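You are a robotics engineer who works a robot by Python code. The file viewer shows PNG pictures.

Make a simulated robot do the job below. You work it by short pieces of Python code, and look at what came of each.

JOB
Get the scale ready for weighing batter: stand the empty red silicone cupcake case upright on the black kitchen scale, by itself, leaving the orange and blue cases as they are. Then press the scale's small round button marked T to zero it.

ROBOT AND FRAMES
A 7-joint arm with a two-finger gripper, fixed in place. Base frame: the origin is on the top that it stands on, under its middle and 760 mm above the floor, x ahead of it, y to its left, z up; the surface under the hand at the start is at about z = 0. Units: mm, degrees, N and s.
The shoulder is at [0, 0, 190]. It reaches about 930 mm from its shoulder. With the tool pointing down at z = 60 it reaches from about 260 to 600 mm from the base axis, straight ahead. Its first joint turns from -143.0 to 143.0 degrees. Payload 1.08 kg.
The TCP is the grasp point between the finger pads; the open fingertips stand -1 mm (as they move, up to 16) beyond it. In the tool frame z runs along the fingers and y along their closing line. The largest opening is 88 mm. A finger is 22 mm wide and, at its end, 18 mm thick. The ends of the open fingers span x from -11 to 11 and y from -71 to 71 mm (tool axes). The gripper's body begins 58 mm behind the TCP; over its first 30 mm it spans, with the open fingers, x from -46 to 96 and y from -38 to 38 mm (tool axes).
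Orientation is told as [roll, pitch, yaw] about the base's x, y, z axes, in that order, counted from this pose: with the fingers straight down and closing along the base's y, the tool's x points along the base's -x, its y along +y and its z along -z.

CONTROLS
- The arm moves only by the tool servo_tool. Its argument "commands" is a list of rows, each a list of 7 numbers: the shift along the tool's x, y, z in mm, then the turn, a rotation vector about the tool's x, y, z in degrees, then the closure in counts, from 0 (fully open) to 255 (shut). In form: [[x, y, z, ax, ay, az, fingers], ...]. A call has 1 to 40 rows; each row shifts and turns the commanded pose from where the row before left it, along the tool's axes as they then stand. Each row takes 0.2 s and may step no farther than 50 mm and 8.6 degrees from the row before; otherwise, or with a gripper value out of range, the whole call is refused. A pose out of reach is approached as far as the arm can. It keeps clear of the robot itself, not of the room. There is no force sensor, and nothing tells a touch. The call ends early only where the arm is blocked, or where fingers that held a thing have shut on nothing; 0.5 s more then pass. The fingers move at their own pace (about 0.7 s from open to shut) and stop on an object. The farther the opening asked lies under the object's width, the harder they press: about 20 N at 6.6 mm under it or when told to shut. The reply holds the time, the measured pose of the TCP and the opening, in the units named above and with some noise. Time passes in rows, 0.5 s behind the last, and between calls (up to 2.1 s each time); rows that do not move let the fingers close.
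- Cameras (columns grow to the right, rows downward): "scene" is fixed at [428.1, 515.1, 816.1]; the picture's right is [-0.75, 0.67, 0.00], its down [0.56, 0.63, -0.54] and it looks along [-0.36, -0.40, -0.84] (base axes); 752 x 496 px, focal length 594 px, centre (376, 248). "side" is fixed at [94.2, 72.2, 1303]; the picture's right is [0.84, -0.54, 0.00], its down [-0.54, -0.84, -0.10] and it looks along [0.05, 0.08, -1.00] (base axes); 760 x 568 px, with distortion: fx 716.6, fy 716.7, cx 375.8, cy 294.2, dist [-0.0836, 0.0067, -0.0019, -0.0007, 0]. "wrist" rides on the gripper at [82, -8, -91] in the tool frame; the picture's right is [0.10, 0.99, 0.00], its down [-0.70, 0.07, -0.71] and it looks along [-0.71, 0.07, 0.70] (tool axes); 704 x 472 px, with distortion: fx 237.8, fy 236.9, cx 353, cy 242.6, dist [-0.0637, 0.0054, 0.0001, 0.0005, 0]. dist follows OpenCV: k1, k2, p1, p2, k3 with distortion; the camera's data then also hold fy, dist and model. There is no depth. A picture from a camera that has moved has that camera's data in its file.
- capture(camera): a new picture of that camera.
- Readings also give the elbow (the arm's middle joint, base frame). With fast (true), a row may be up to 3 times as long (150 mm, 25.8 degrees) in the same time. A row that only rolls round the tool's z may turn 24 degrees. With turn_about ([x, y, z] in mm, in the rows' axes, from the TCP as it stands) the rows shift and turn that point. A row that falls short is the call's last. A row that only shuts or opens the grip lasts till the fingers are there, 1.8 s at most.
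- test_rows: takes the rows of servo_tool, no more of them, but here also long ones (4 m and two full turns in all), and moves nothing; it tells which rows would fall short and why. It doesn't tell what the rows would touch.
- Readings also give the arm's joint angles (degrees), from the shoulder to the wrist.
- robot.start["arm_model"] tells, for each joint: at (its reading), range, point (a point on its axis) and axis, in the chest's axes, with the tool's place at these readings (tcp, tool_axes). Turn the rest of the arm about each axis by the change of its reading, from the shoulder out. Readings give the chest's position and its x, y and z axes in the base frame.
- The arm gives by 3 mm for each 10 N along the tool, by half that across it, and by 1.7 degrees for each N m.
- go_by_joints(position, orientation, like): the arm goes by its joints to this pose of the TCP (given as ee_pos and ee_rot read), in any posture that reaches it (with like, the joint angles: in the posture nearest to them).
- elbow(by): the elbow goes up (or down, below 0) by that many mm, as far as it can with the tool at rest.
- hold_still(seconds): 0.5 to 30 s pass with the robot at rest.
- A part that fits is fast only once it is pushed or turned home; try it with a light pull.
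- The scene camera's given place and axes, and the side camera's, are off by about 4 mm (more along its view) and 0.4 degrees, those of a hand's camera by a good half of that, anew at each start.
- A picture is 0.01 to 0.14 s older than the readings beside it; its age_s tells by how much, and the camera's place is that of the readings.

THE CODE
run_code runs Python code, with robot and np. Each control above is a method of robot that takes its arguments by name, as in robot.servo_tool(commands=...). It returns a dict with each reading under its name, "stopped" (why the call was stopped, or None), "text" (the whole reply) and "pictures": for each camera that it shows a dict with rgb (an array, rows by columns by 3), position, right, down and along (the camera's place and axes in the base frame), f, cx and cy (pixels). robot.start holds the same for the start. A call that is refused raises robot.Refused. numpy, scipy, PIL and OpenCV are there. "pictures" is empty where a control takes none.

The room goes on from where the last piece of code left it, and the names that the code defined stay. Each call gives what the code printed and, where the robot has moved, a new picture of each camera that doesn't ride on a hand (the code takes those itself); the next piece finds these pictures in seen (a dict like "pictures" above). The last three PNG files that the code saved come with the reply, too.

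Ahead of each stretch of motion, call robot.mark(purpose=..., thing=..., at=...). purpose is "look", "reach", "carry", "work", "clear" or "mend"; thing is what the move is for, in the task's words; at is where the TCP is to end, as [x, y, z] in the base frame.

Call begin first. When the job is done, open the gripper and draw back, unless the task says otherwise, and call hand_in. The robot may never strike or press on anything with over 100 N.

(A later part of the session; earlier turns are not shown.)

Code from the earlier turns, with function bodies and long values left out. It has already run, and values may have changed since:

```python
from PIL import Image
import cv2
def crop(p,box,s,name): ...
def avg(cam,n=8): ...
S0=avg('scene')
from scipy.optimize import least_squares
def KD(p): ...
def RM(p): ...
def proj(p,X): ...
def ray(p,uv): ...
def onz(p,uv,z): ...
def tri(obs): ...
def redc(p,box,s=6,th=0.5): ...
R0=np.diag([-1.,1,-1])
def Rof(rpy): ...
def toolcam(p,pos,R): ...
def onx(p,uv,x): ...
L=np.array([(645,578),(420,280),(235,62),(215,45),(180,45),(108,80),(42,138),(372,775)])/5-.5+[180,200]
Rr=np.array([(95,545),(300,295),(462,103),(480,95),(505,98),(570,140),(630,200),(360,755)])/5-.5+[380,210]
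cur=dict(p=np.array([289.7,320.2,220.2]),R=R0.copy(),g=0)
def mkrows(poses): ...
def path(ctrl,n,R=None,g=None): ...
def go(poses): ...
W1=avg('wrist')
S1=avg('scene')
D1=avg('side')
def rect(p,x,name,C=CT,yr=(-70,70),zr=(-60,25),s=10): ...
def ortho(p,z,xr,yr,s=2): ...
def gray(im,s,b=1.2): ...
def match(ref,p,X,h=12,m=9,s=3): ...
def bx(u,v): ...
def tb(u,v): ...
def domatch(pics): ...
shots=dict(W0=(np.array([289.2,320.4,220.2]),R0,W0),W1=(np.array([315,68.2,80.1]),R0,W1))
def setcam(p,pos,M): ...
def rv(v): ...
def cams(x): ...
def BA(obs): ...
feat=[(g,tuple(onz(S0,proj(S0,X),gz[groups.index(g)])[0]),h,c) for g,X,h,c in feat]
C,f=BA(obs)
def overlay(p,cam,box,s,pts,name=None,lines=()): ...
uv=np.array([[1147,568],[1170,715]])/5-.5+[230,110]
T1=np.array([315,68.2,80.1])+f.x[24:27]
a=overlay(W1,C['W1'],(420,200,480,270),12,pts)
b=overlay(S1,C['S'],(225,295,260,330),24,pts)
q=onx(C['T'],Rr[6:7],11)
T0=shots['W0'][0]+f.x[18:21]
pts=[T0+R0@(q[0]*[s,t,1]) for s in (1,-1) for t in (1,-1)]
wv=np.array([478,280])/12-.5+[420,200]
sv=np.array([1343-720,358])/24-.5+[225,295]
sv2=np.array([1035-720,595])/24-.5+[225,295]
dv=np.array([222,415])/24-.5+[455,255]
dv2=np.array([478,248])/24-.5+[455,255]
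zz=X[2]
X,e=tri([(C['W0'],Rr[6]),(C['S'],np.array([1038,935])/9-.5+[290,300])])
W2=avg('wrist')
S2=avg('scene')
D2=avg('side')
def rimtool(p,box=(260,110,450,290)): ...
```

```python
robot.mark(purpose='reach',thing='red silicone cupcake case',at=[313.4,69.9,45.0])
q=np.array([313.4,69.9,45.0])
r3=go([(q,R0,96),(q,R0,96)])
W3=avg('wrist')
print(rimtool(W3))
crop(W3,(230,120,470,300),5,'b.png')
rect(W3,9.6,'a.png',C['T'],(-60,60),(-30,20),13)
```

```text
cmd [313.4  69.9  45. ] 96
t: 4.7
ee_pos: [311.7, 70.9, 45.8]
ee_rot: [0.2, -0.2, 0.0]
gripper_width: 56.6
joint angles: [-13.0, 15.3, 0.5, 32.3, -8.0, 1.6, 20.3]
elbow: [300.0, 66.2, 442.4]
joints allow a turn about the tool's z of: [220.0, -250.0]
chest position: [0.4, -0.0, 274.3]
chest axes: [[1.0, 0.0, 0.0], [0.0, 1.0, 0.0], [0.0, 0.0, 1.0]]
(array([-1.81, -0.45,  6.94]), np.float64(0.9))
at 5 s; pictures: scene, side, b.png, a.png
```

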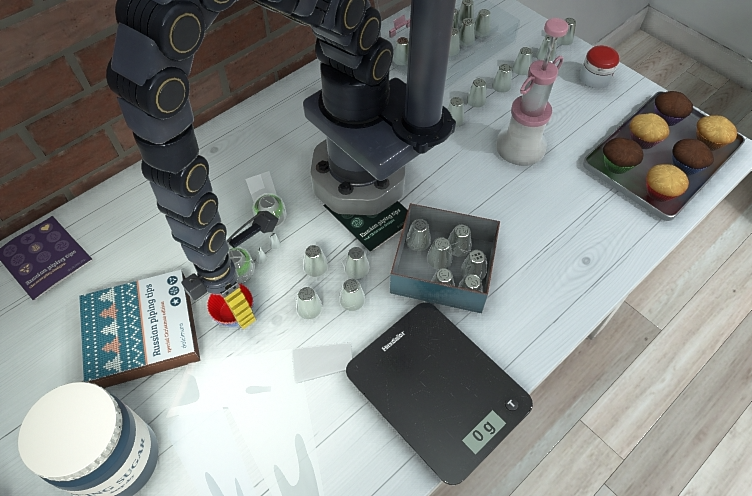

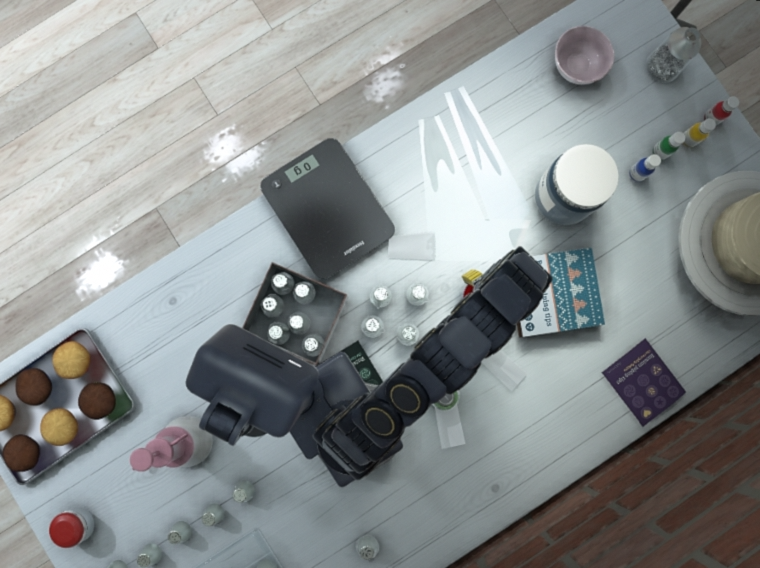

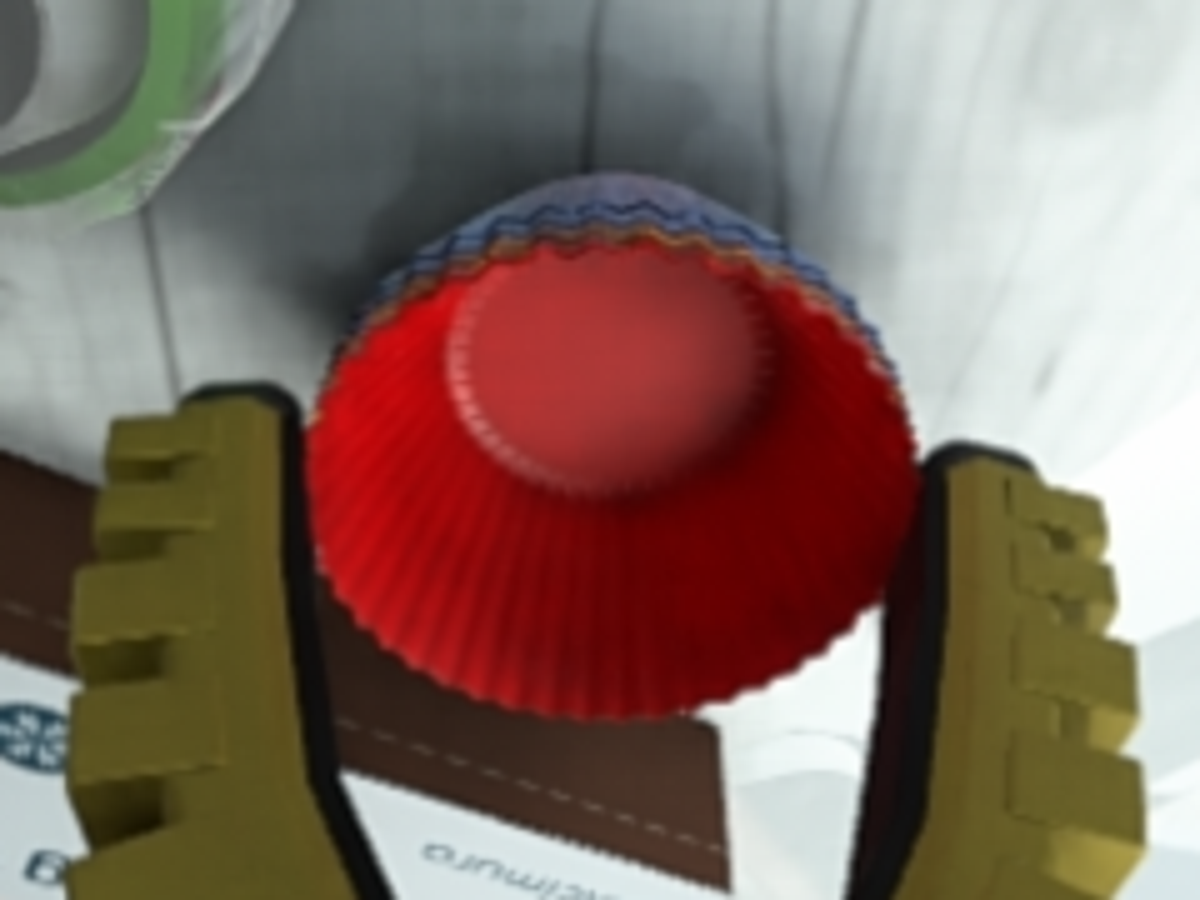

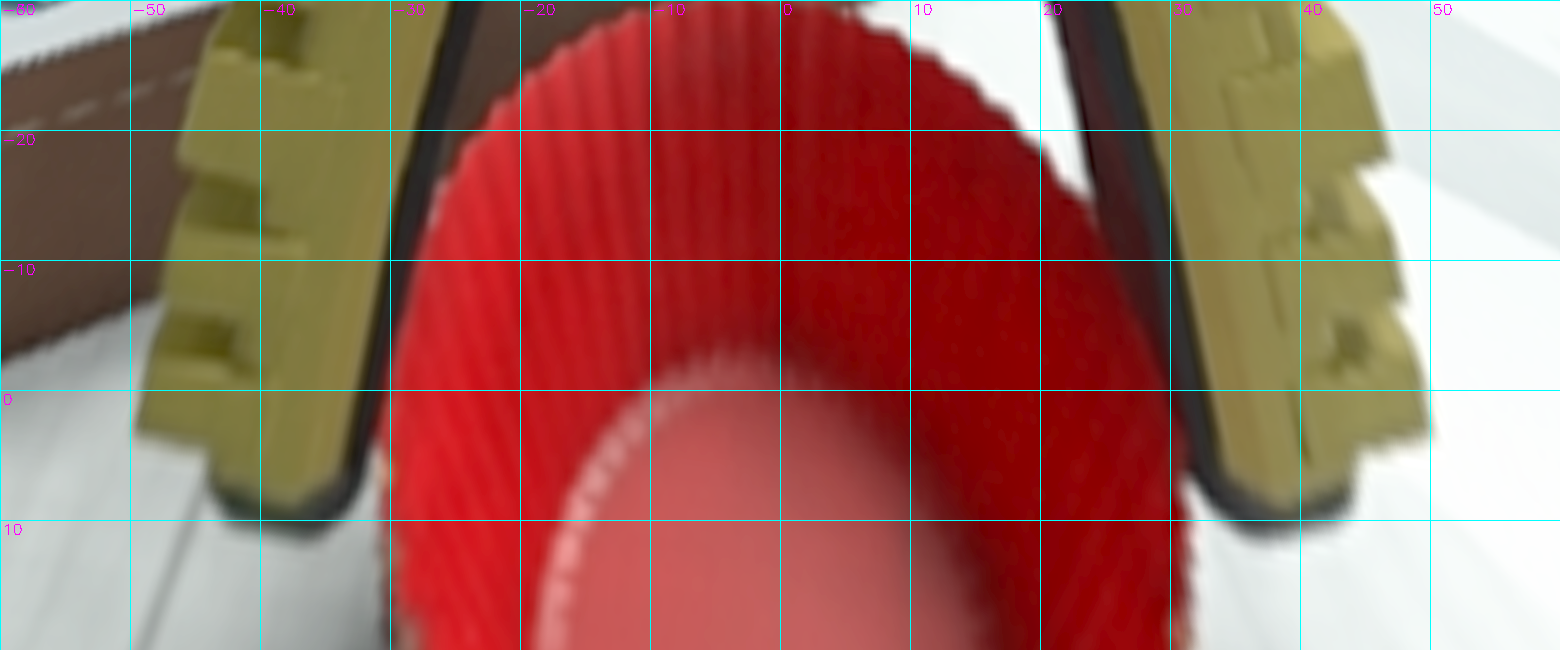

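```python
robot.mark(purpose='carry',thing='red silicone cupcake case',at=[313,70.3,67])
r4=go(path([[313,70.3,67]],5))
W4=avg('wrist');S4=avg('scene')
print(rimtool(W4))
crop(W4,(230,100,470,290),5,'b.png')
crop(S4,(180,250,290,360),8,'c.png')
```

```text
cmd [313.   70.3  67. ] 96
t: 6.0
ee_pos: [313.0, 70.6, 66.9]
ee_rot: [0.1, -0.2, 0.0]
gripper_width: 56.6
joint angles: [-13.0, 13.8, 0.8, 32.5, -8.1, 2.7, 20.0]
elbow: [287.3, 59.7, 460.3]
joints allow a turn about the tool's z of: [220.0, -240.0]
chest position: [0.4, -0.0, 274.3]
chest axes: [[1.0, 0.0, 0.0], [0.0, 1.0, 0.0], [0.0, 0.0, 1.0]]
(array([-1.52, -0.53,  6.72]), np.float64(0.99))
at 6 s; pictures: scene, side, b.png, c.png
```

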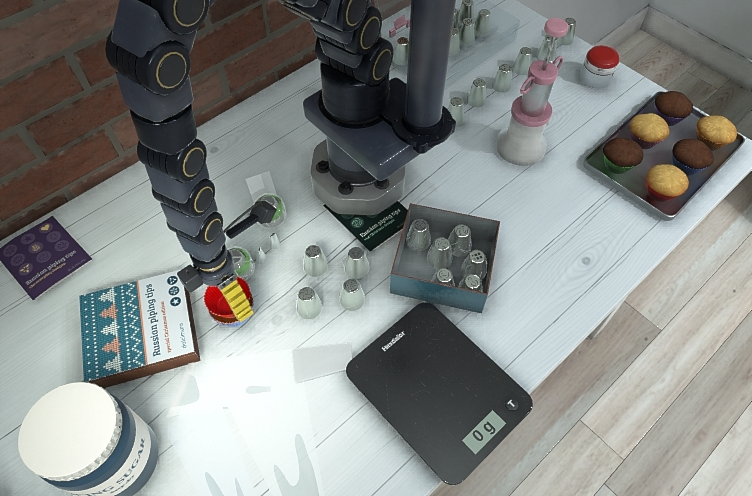

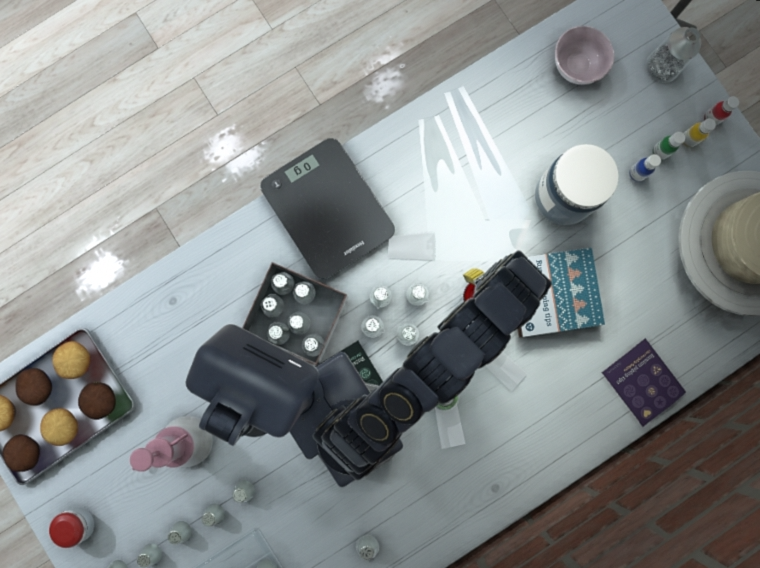

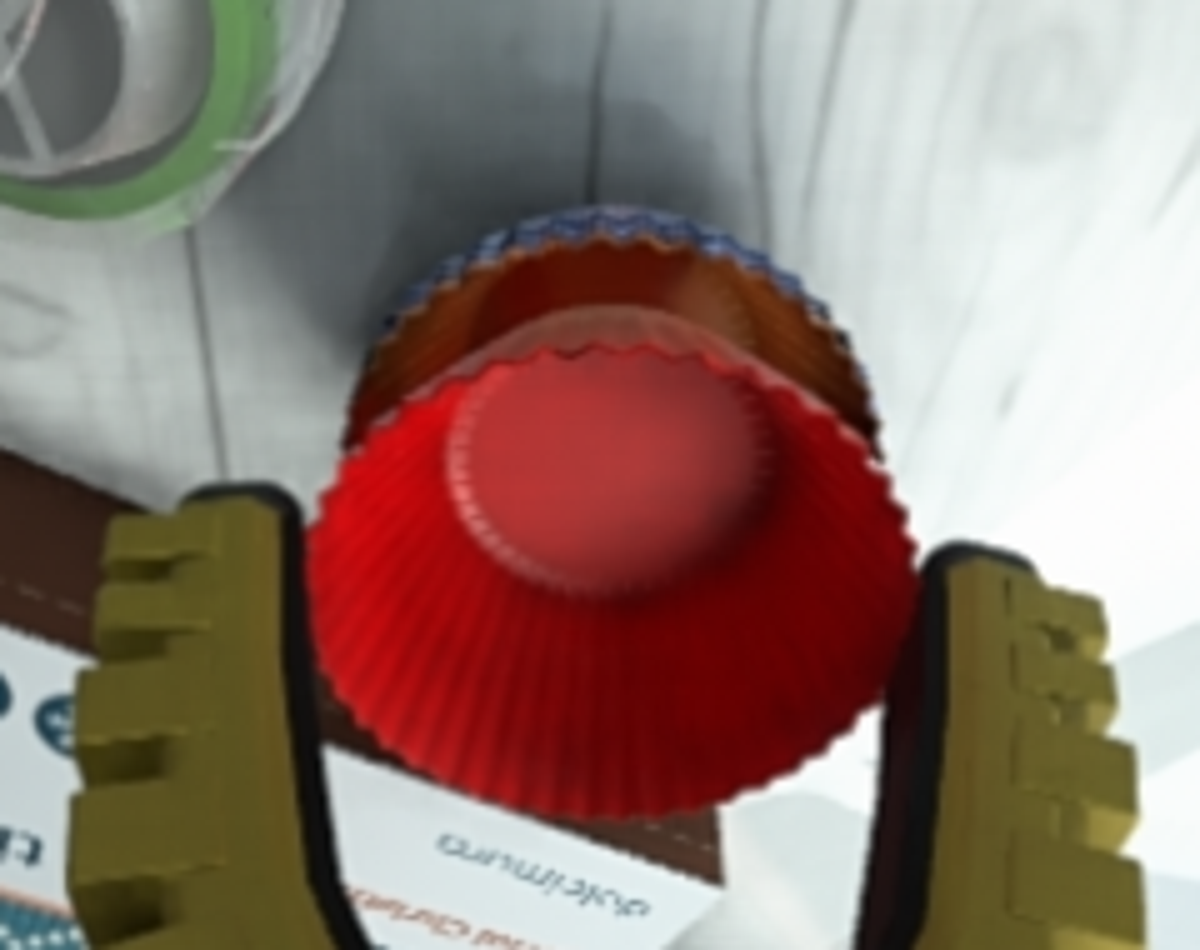

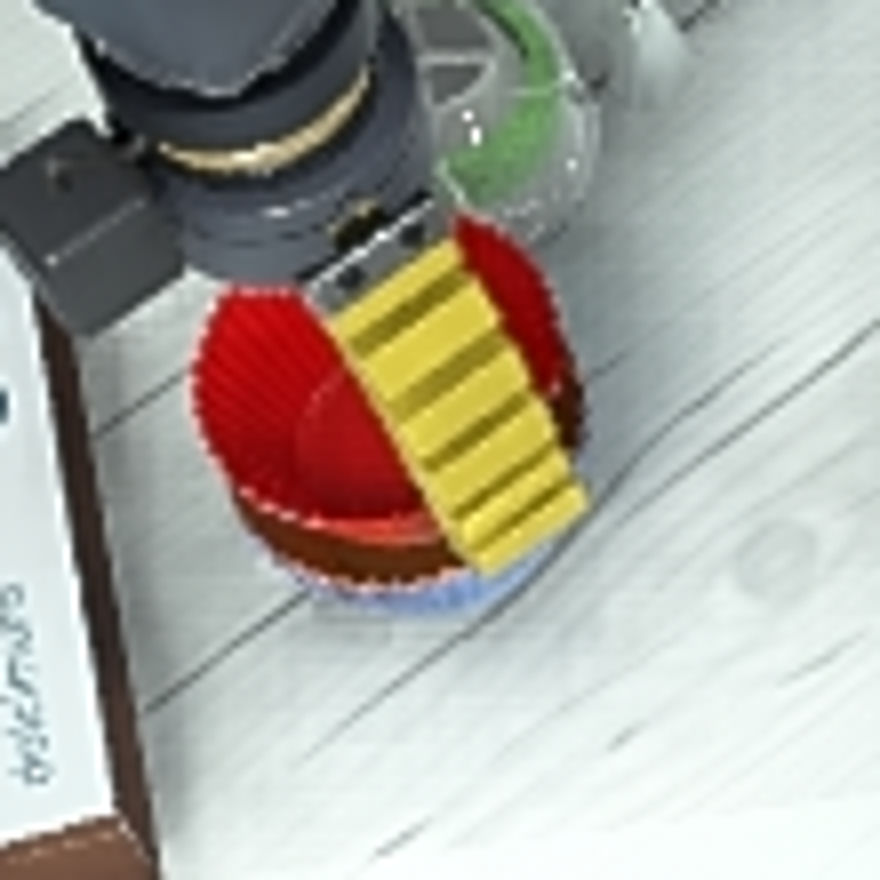

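```python
fl={'W0':np.array([(462,250),(442,320),(455,395),(490,460),(545,515)])/10-.5+[85,75],
'S':np.array([(358,540),(400,460),(470,405),(540,385),(590,385),(655,402),(722,480)])/14-.5+[195,272],
'W1':np.array([(355,500),(375,390),(440,295),(545,230),(690,207),(830,245),(930,320),(990,450),(985,570),(385,630),(460,725),(545,775)])/12-.5+[300,122]}
ff=least_squares(lambda q:np.concatenate([np.linalg.norm(onz(C[k],v,q[2])[:,:2]-q[:2],axis=1)-q[3] for k,v in fl.items()]),[314,70,8,20]);print('floor',ff.x,ff.fun.std())
im=ortho({**C['S'],'rgb':S4['rgb']},18,(60,300),(100,500),3);im2=ortho({**C['D'],'rgb':D2['rgb']},18,(60,300),(100,500),3)
Image.fromarray(np.hstack([im,im2])[::-1]).save('a.png')
print('nozzle',tri([(C['W1'],np.array([542.5,25])),(C['W0'],np.array([151.5,25]))]))
th=np.linspace(0,2*np.pi,80);circ=lambda c,r:np.array(c)+np.c_[r*np.cos(th),r*np.sin(th),0*th]
overlay(W4,C['T'],(280,135,425,230),9,[],'b.png',[circ([-1.7,-.5,6.6+h],21) for h in (30,33)]);
overlay(W2,C['T'],(280,135,425,230),9,[],'c.png',[circ([-2,-.5,6.65+39],21)]);
```

```text
floor [313.83802584  70.5803565   11.74453669  19.40429693] 0.48198088693708907
nozzle (array([223.78863475, 137.65163809,  44.73992208]), [array([ 0.5, -1.4]), array([0.3, 0.7])])
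at 6 s; pictures: a.png, b.png, c.png
```

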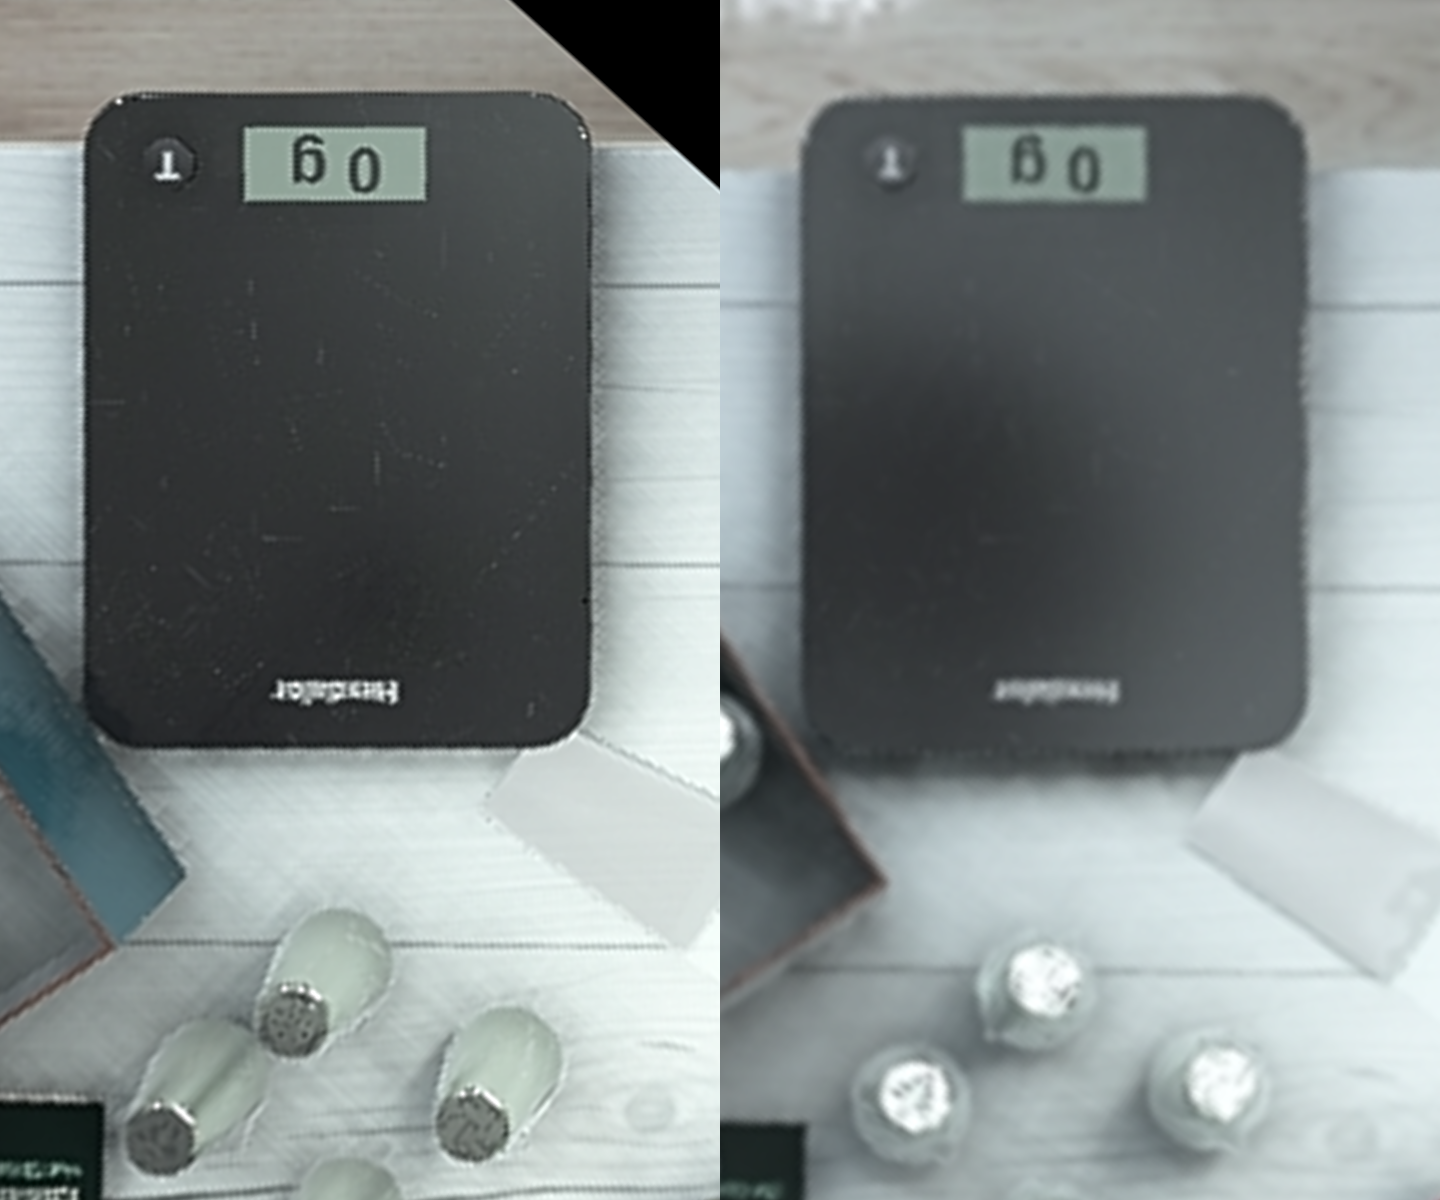

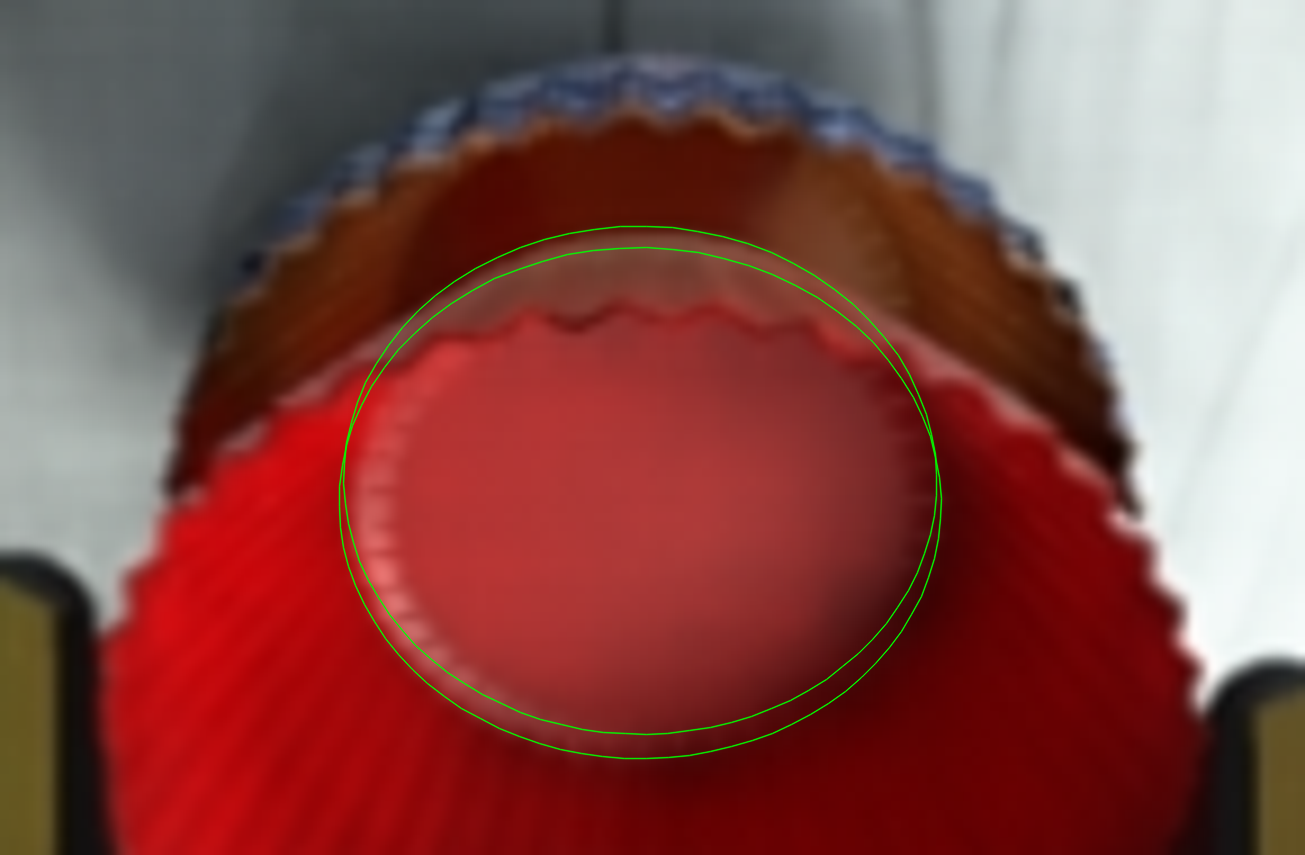

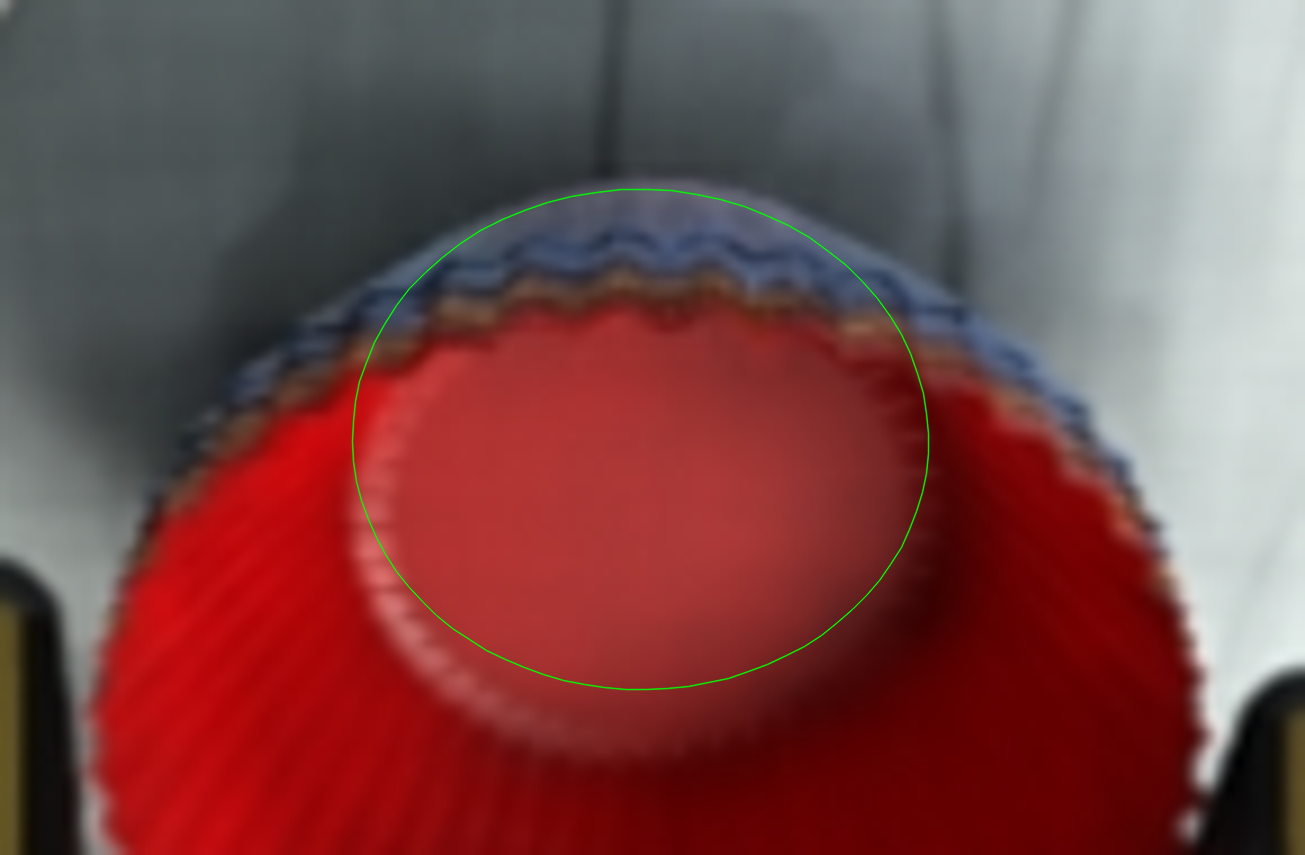

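```python
ps=path([[313,70.3,130],[313,70.3,135],[171,352,135],[171,352,115],[171,352,56.3]],19)
print(np.array([p[0] for p in ps]).round(1))
t=robot.test_rows(commands=mkrows(ps));print(t['text'])
if 'every row' in t['text']:
    robot.mark(purpose='carry',thing='red silicone cupcake case',at=[171,352,56.3])
    r5=go(ps)
    W5=avg('wrist');S5=avg('scene');D5=avg('side')
    print(rimtool(W5))
    crop(W5,(0,0,704,472),2,'b.png')
    crop(S5,(335,290,545,496),5,'c.png')
```

```text
[[313.   70.3  70.1]
 [312.9  70.5  78.9]
 [311.9  72.5  92.6]
 [307.1  82.  107.1]
 [298.2  99.6 116.6]
 [287.2 121.4 122. ]
 [275.  145.7 125.1]
 [261.9 171.7 126.6]
 [248.4 198.5 126.8]
 [234.7 225.7 125.9]
 [221.1 252.5 123.8]
 [208.1 278.3 120.3]
 [196.  302.4 115.3]
 [185.3 323.7 107.9]
 [176.8 340.6  96.8]
 [172.2 349.6  81.9]
 [171.1 351.8  68.2]
 [171.  352.   59.4]
 [171.  352.   56.3]]
every row is in reach
cmd [171.  352.   56.3] 96
t: 10.2
ee_pos: [170.3, 352.8, 56.2]
ee_rot: [0.0, -0.1, 0.0]
gripper_width: 56.6
joint angles: [-60.3, 16.9, -6.1, 26.7, 19.9, 7.7, 51.4]
elbow: [129.4, 300.6, 440.4]
joints allow a turn about the tool's z of: [140.0, -150.0]
chest position: [0.4, -0.0, 274.3]
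chest axes: [[1.0, 0.0, 0.0], [0.0, 1.0, 0.0], [0.0, 0.0, 1.0]]
(array([-1.38, -0.14,  6.55]), np.float64(0.68))
at 10 s; pictures: scene, side, b.png, c.png
```

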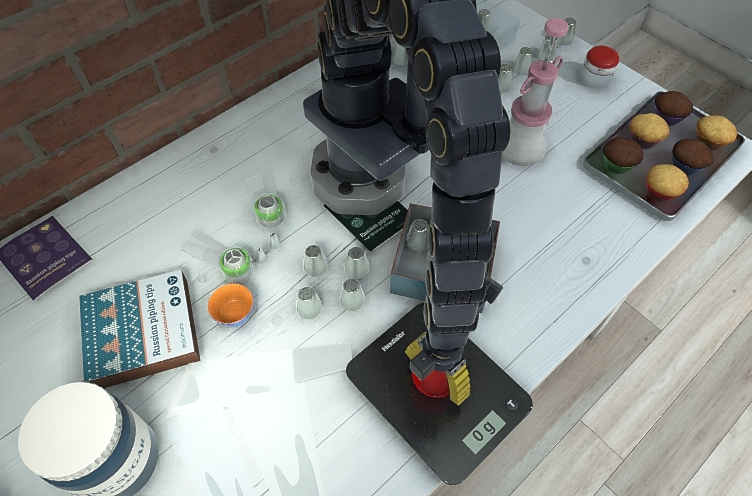

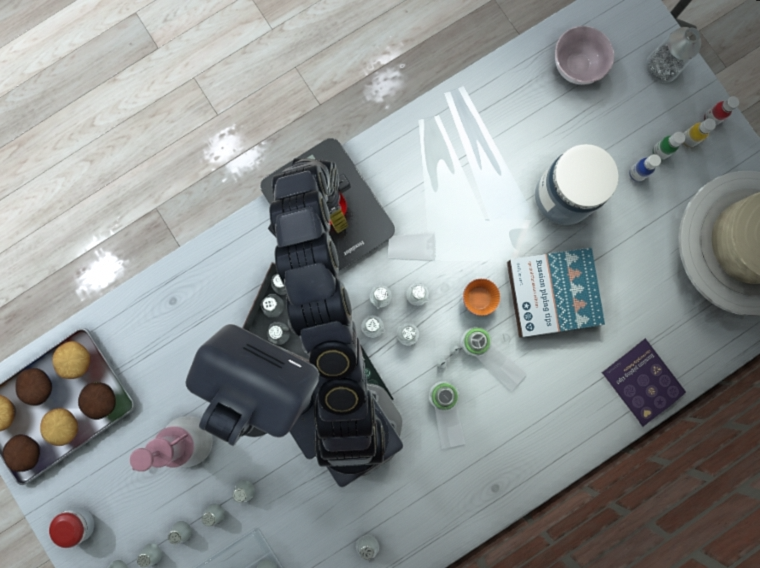

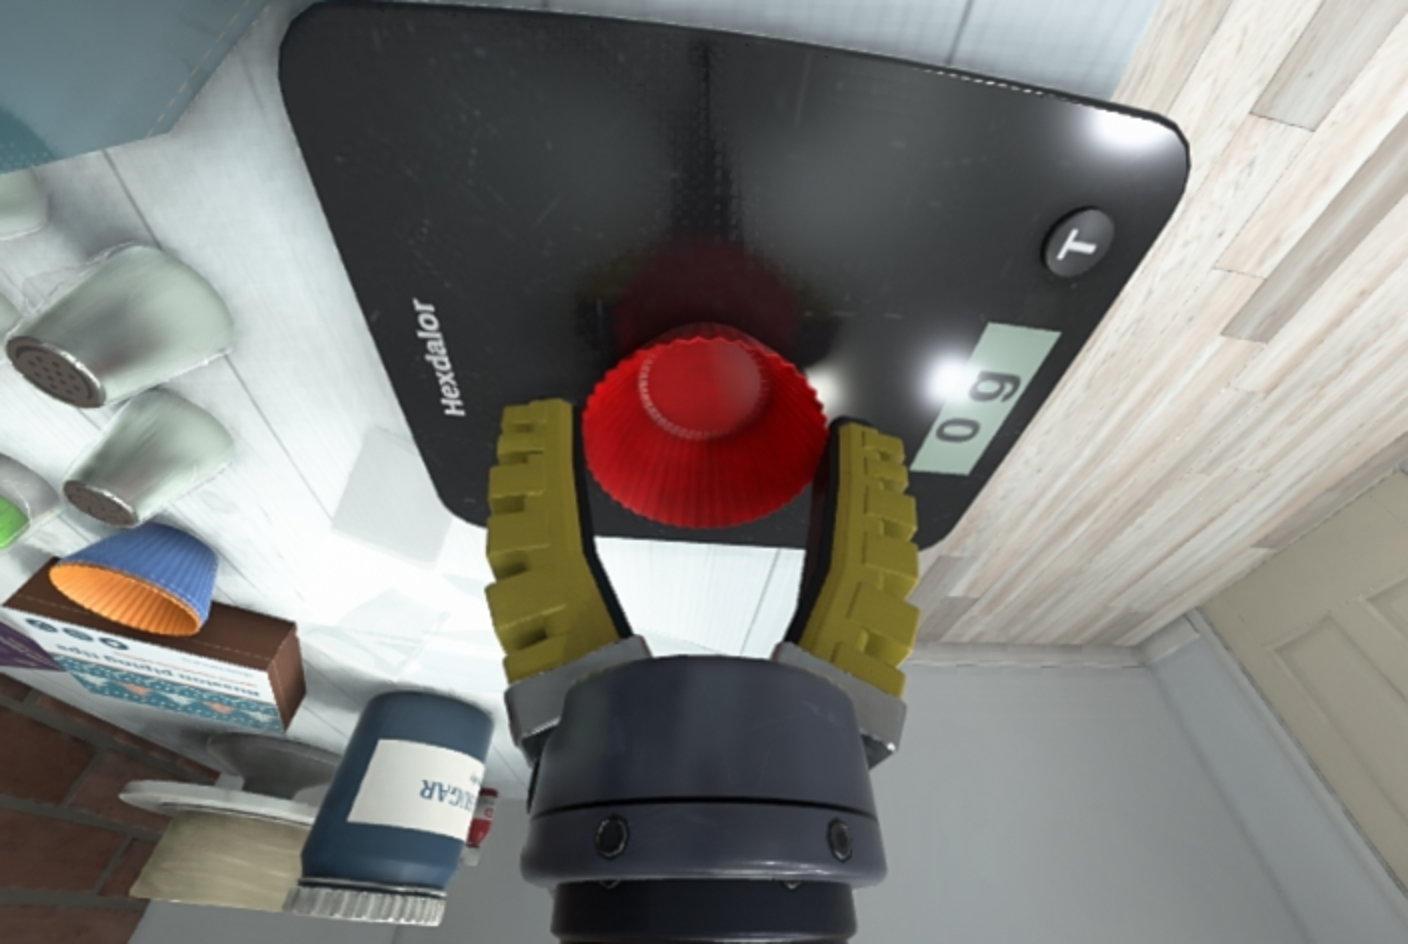

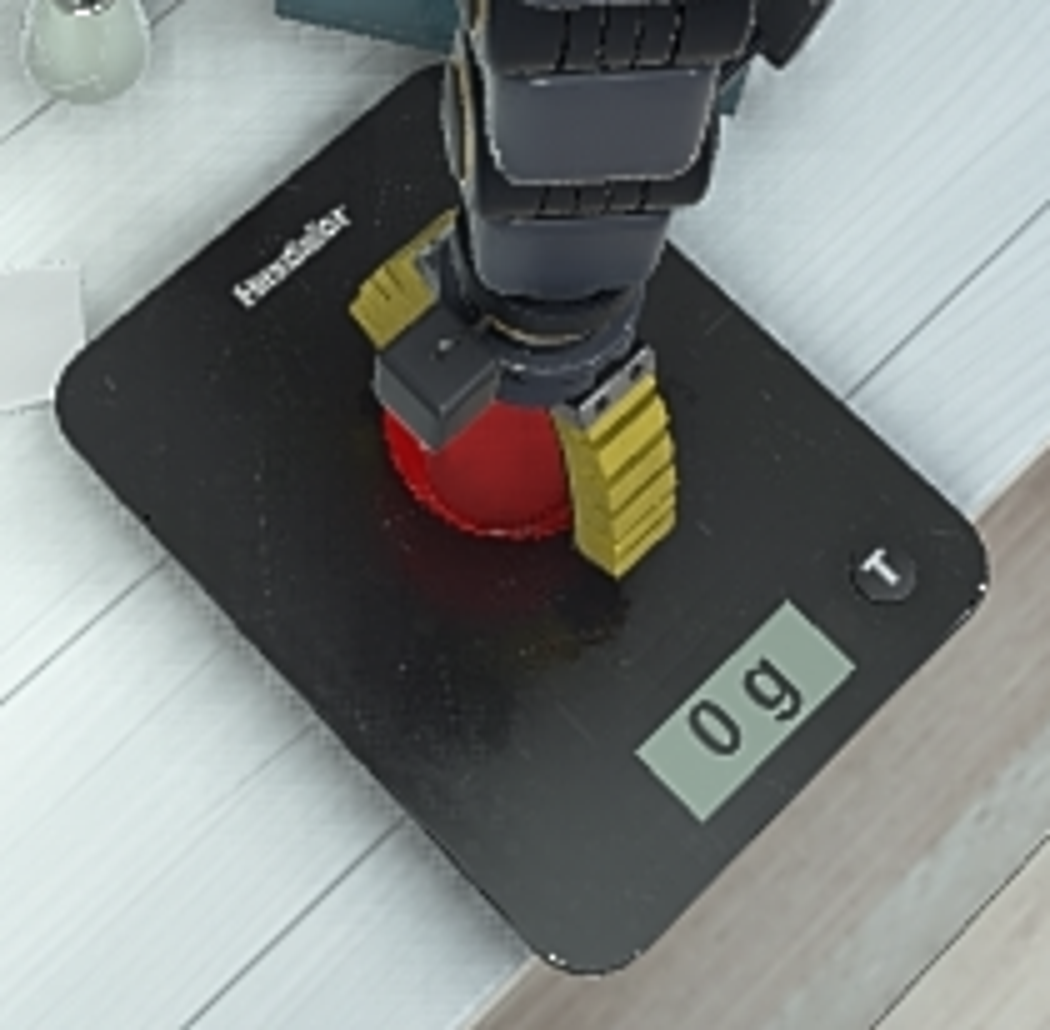

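```python
shots['W5']=(np.array([170.5,352.6,56.2]),R0,W5)
Cp=cams(np.r_[f.x[:30],np.zeros(6)])
for i in (18,19,20,24):
    g,X,h,c=feat[i];feat[i]=(g,X,h if i!=19 else 8,c+' W5')
feat.append(('sc',tuple(onz(S0,proj(C['S'],[145,445,18]),18)[0]),17,'D W5'))
import io,contextlib
with contextlib.redirect_stdout(io.StringIO()) as o: obs=domatch(Cp)
print(o.getvalue().split('\n')[18:])
obs=[o for o in obs if o[0]!=21]
C2,f2=BA(obs)
print([(o[0],o[1],r.round(1)) for o,r in zip(obs,f2.fun[:2*len(obs)].reshape(-1,2)) if o[1]=='W5'])
print(f2.x[42:].reshape(-1,2)[19])
overlay(W5,C2['W5'],(510,92,570,152),15,[[116.6,445.5,20.5]],'a.png',[circ([116.6,445.5,z],8.5) for z in (18,20.5)]);
im=np.array(Image.fromarray(W5['rgb']).crop((280,105,425,230)).resize((145*8,125*8),Image.BICUBIC))
im=overlay({'rgb':(255*(W5['rgb']/255.)**.6).astype(np.uint8)},C['T'],(280,105,425,230),8,[],'b.png',[circ([-1.4,-.1,6.55+2*h],32.5)[np.r_[70:80,0:10]] for h in (31,34)]);
```

```text
["18 sc [173. 445.  18.] [('D', 0.95), ('W5', 0.76)]", "19 btn [117. 445.  21.] [('D', 0.97), ('W5', 0.9)]", "20 sc [172. 270.  18.] [('D', 0.87), ('W5', 0.95)]", "21 gb [ 59. 105.  13.] [('D', 0.79)]", "22 tab [-159.  369.    0.] [('D', 0.98)]", "23 tab [ 151. -231.    0.] [('D', 0.97)]", "24 sc [198. 446.  18.] [('W0', 0.94), ('D', 0.97), ('W5', 0.94)]", "25 sc [145. 445.  18.] [('D', 0.98), ('W5', 0.84)]", '']
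cam [[ 0.13 -0.23 -3.65  0.19 -0.21  0.33]
 [ 0.32 -0.67 -4.48 -0.1  -0.03 -0.02]
 [ 0.06  0.13  0.03  0.1   0.07  0.07]
 [ 0.19  0.33  0.27  0.   -0.01  0.04]
 [-0.06 -0.13 -0.44  0.    0.01  0.01]
 [-0.14 -0.19  0.17  0.02 -0.02 -0.02]] z [ 1.60000e-01  3.55100e+01  4.41000e+00  1.78100e+01  2.04700e+01
 -3.24609e+03] rms 0.6711233073597651
[(18, 'W5', array([0.8, 0.3])), (19, 'W5', array([0., 0.])), (20, 'W5', array([-0.1, -0.1])), (24, 'W5', array([-0.3,  0.2])), (25, 'W5', array([-0.5, -0.3]))]
[117.89585368 445.63078332]
at 10 s; pictures: a.png, b.png
```

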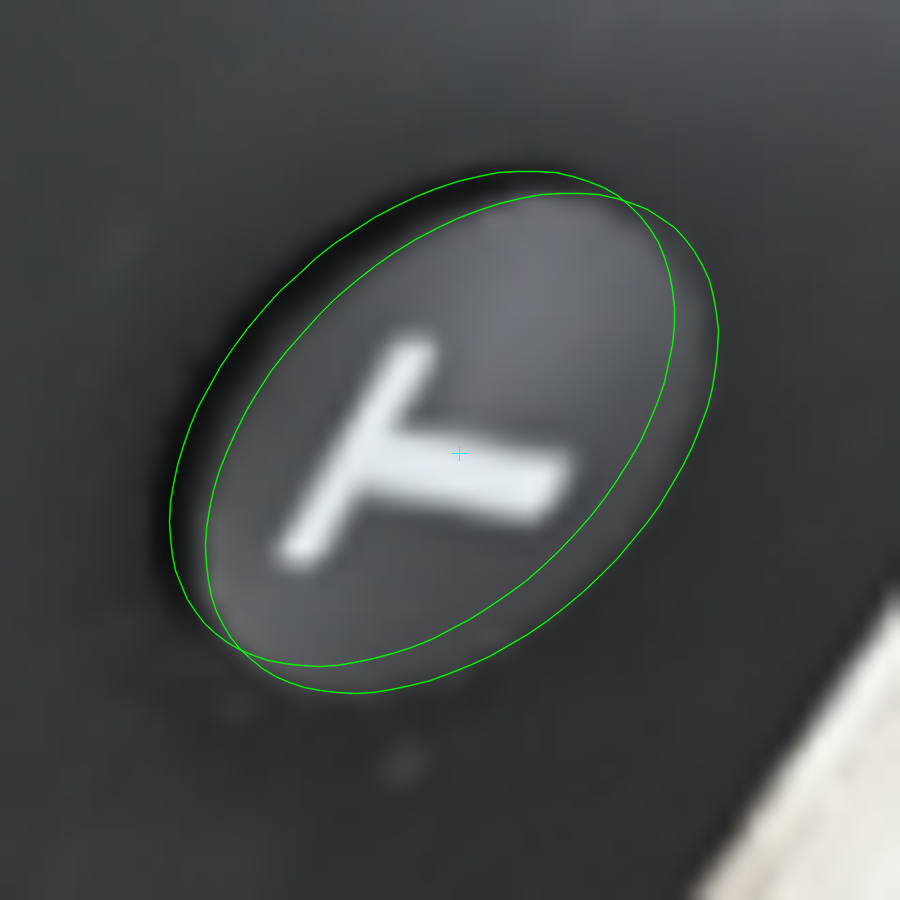

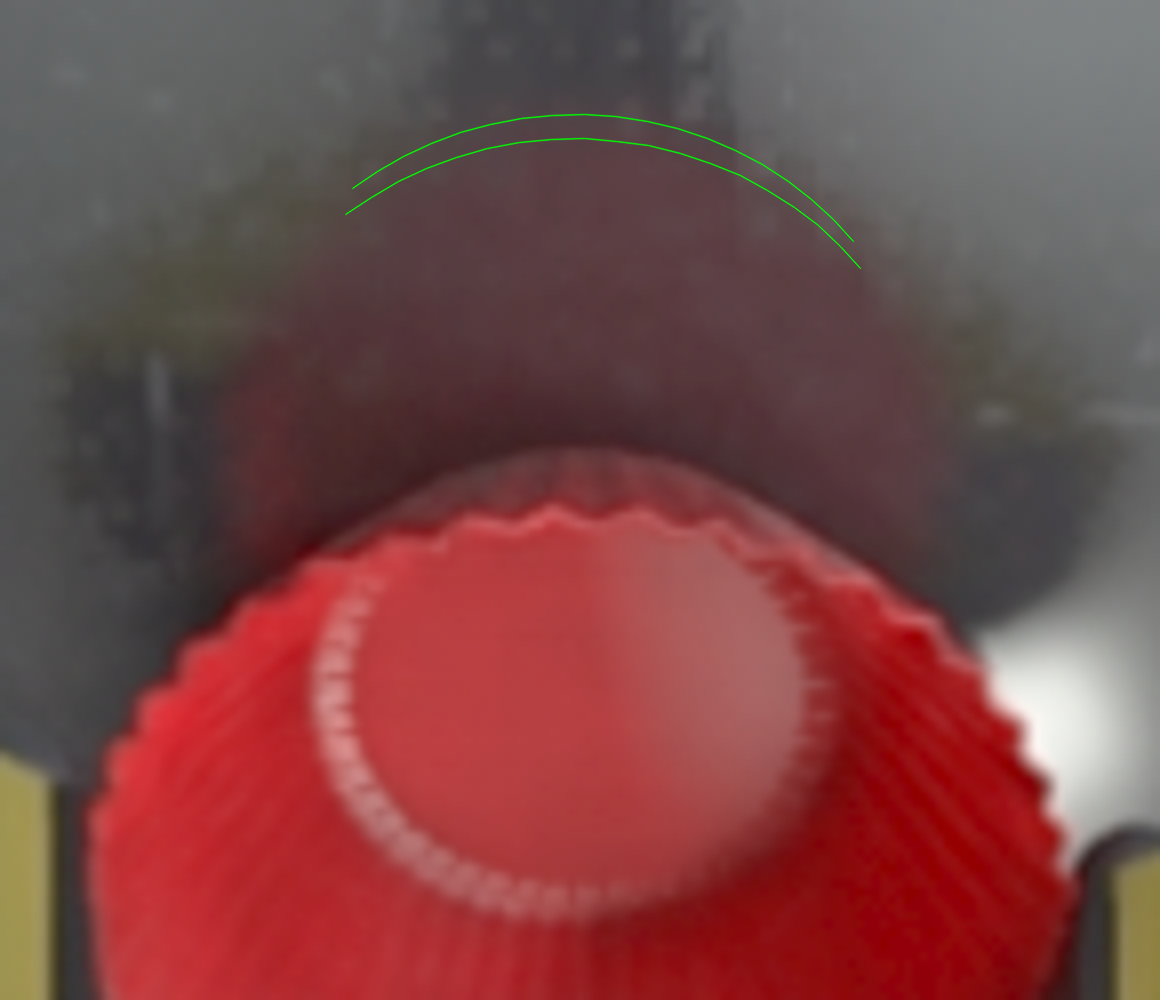

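```python
robot.mark(purpose='carry',thing='red silicone cupcake case',at=[171,352,54.7])
q=np.array([171,352,54.7])
r6=go([(q,R0,96)])
W6=avg('wrist',3)
robot.mark(purpose='clear',thing='red silicone cupcake case',at=[171,352,78])
cur['g']=72
r7=go([(q,R0,72),(q,R0,72)]+path([[171,352,78]],3))
W7=avg('wrist');S7=avg('scene')
crop(W6,(200,80,620,300),3,'a.png')
crop(W7,(200,60,620,300),3,'b.png')
crop(S7,(335,290,545,496),4,'c.png')
print(rimtool(W7))
```

```text
cmd [171.  352.   54.7] 96
t: 10.7
ee_pos: [170.4, 353.2, 55.4]
ee_rot: [0.0, -0.1, 0.0]
gripper_width: 57.4
joint angles: [-60.3, 16.9, -6.1, 26.7, 19.9, 7.6, 51.4]
elbow: [128.4, 303.9, 442.4]
joints allow a turn about the tool's z of: [140.0, -150.0]
chest position: [0.4, -0.0, 274.3]
chest axes: [[1.0, 0.0, 0.0], [0.0, 1.0, 0.0], [0.0, 0.0, 1.0]]
cmd [171. 352.  78.] 72
t: 12.3
ee_pos: [171.2, 354.0, 78.4]
ee_rot: [0.1, -0.2, 0.0]
gripper_width: 64.4
joint angles: [-60.2, 15.7, -6.5, 26.8, 20.0, 8.7, 51.6]
elbow: [123.7, 295.1, 459.4]
joints allow a turn about the tool's z of: [140.0, -150.0]
chest position: [0.4, -0.0, 274.3]
chest axes: [[1.0, 0.0, 0.0], [0.0, 1.0, 0.0], [0.0, 0.0, 1.0]]
(array([-0.42, -0.97, 27.93]), np.float64(0.24))
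at 12 s; pictures: scene, side, a.png, b.png, c.png
```

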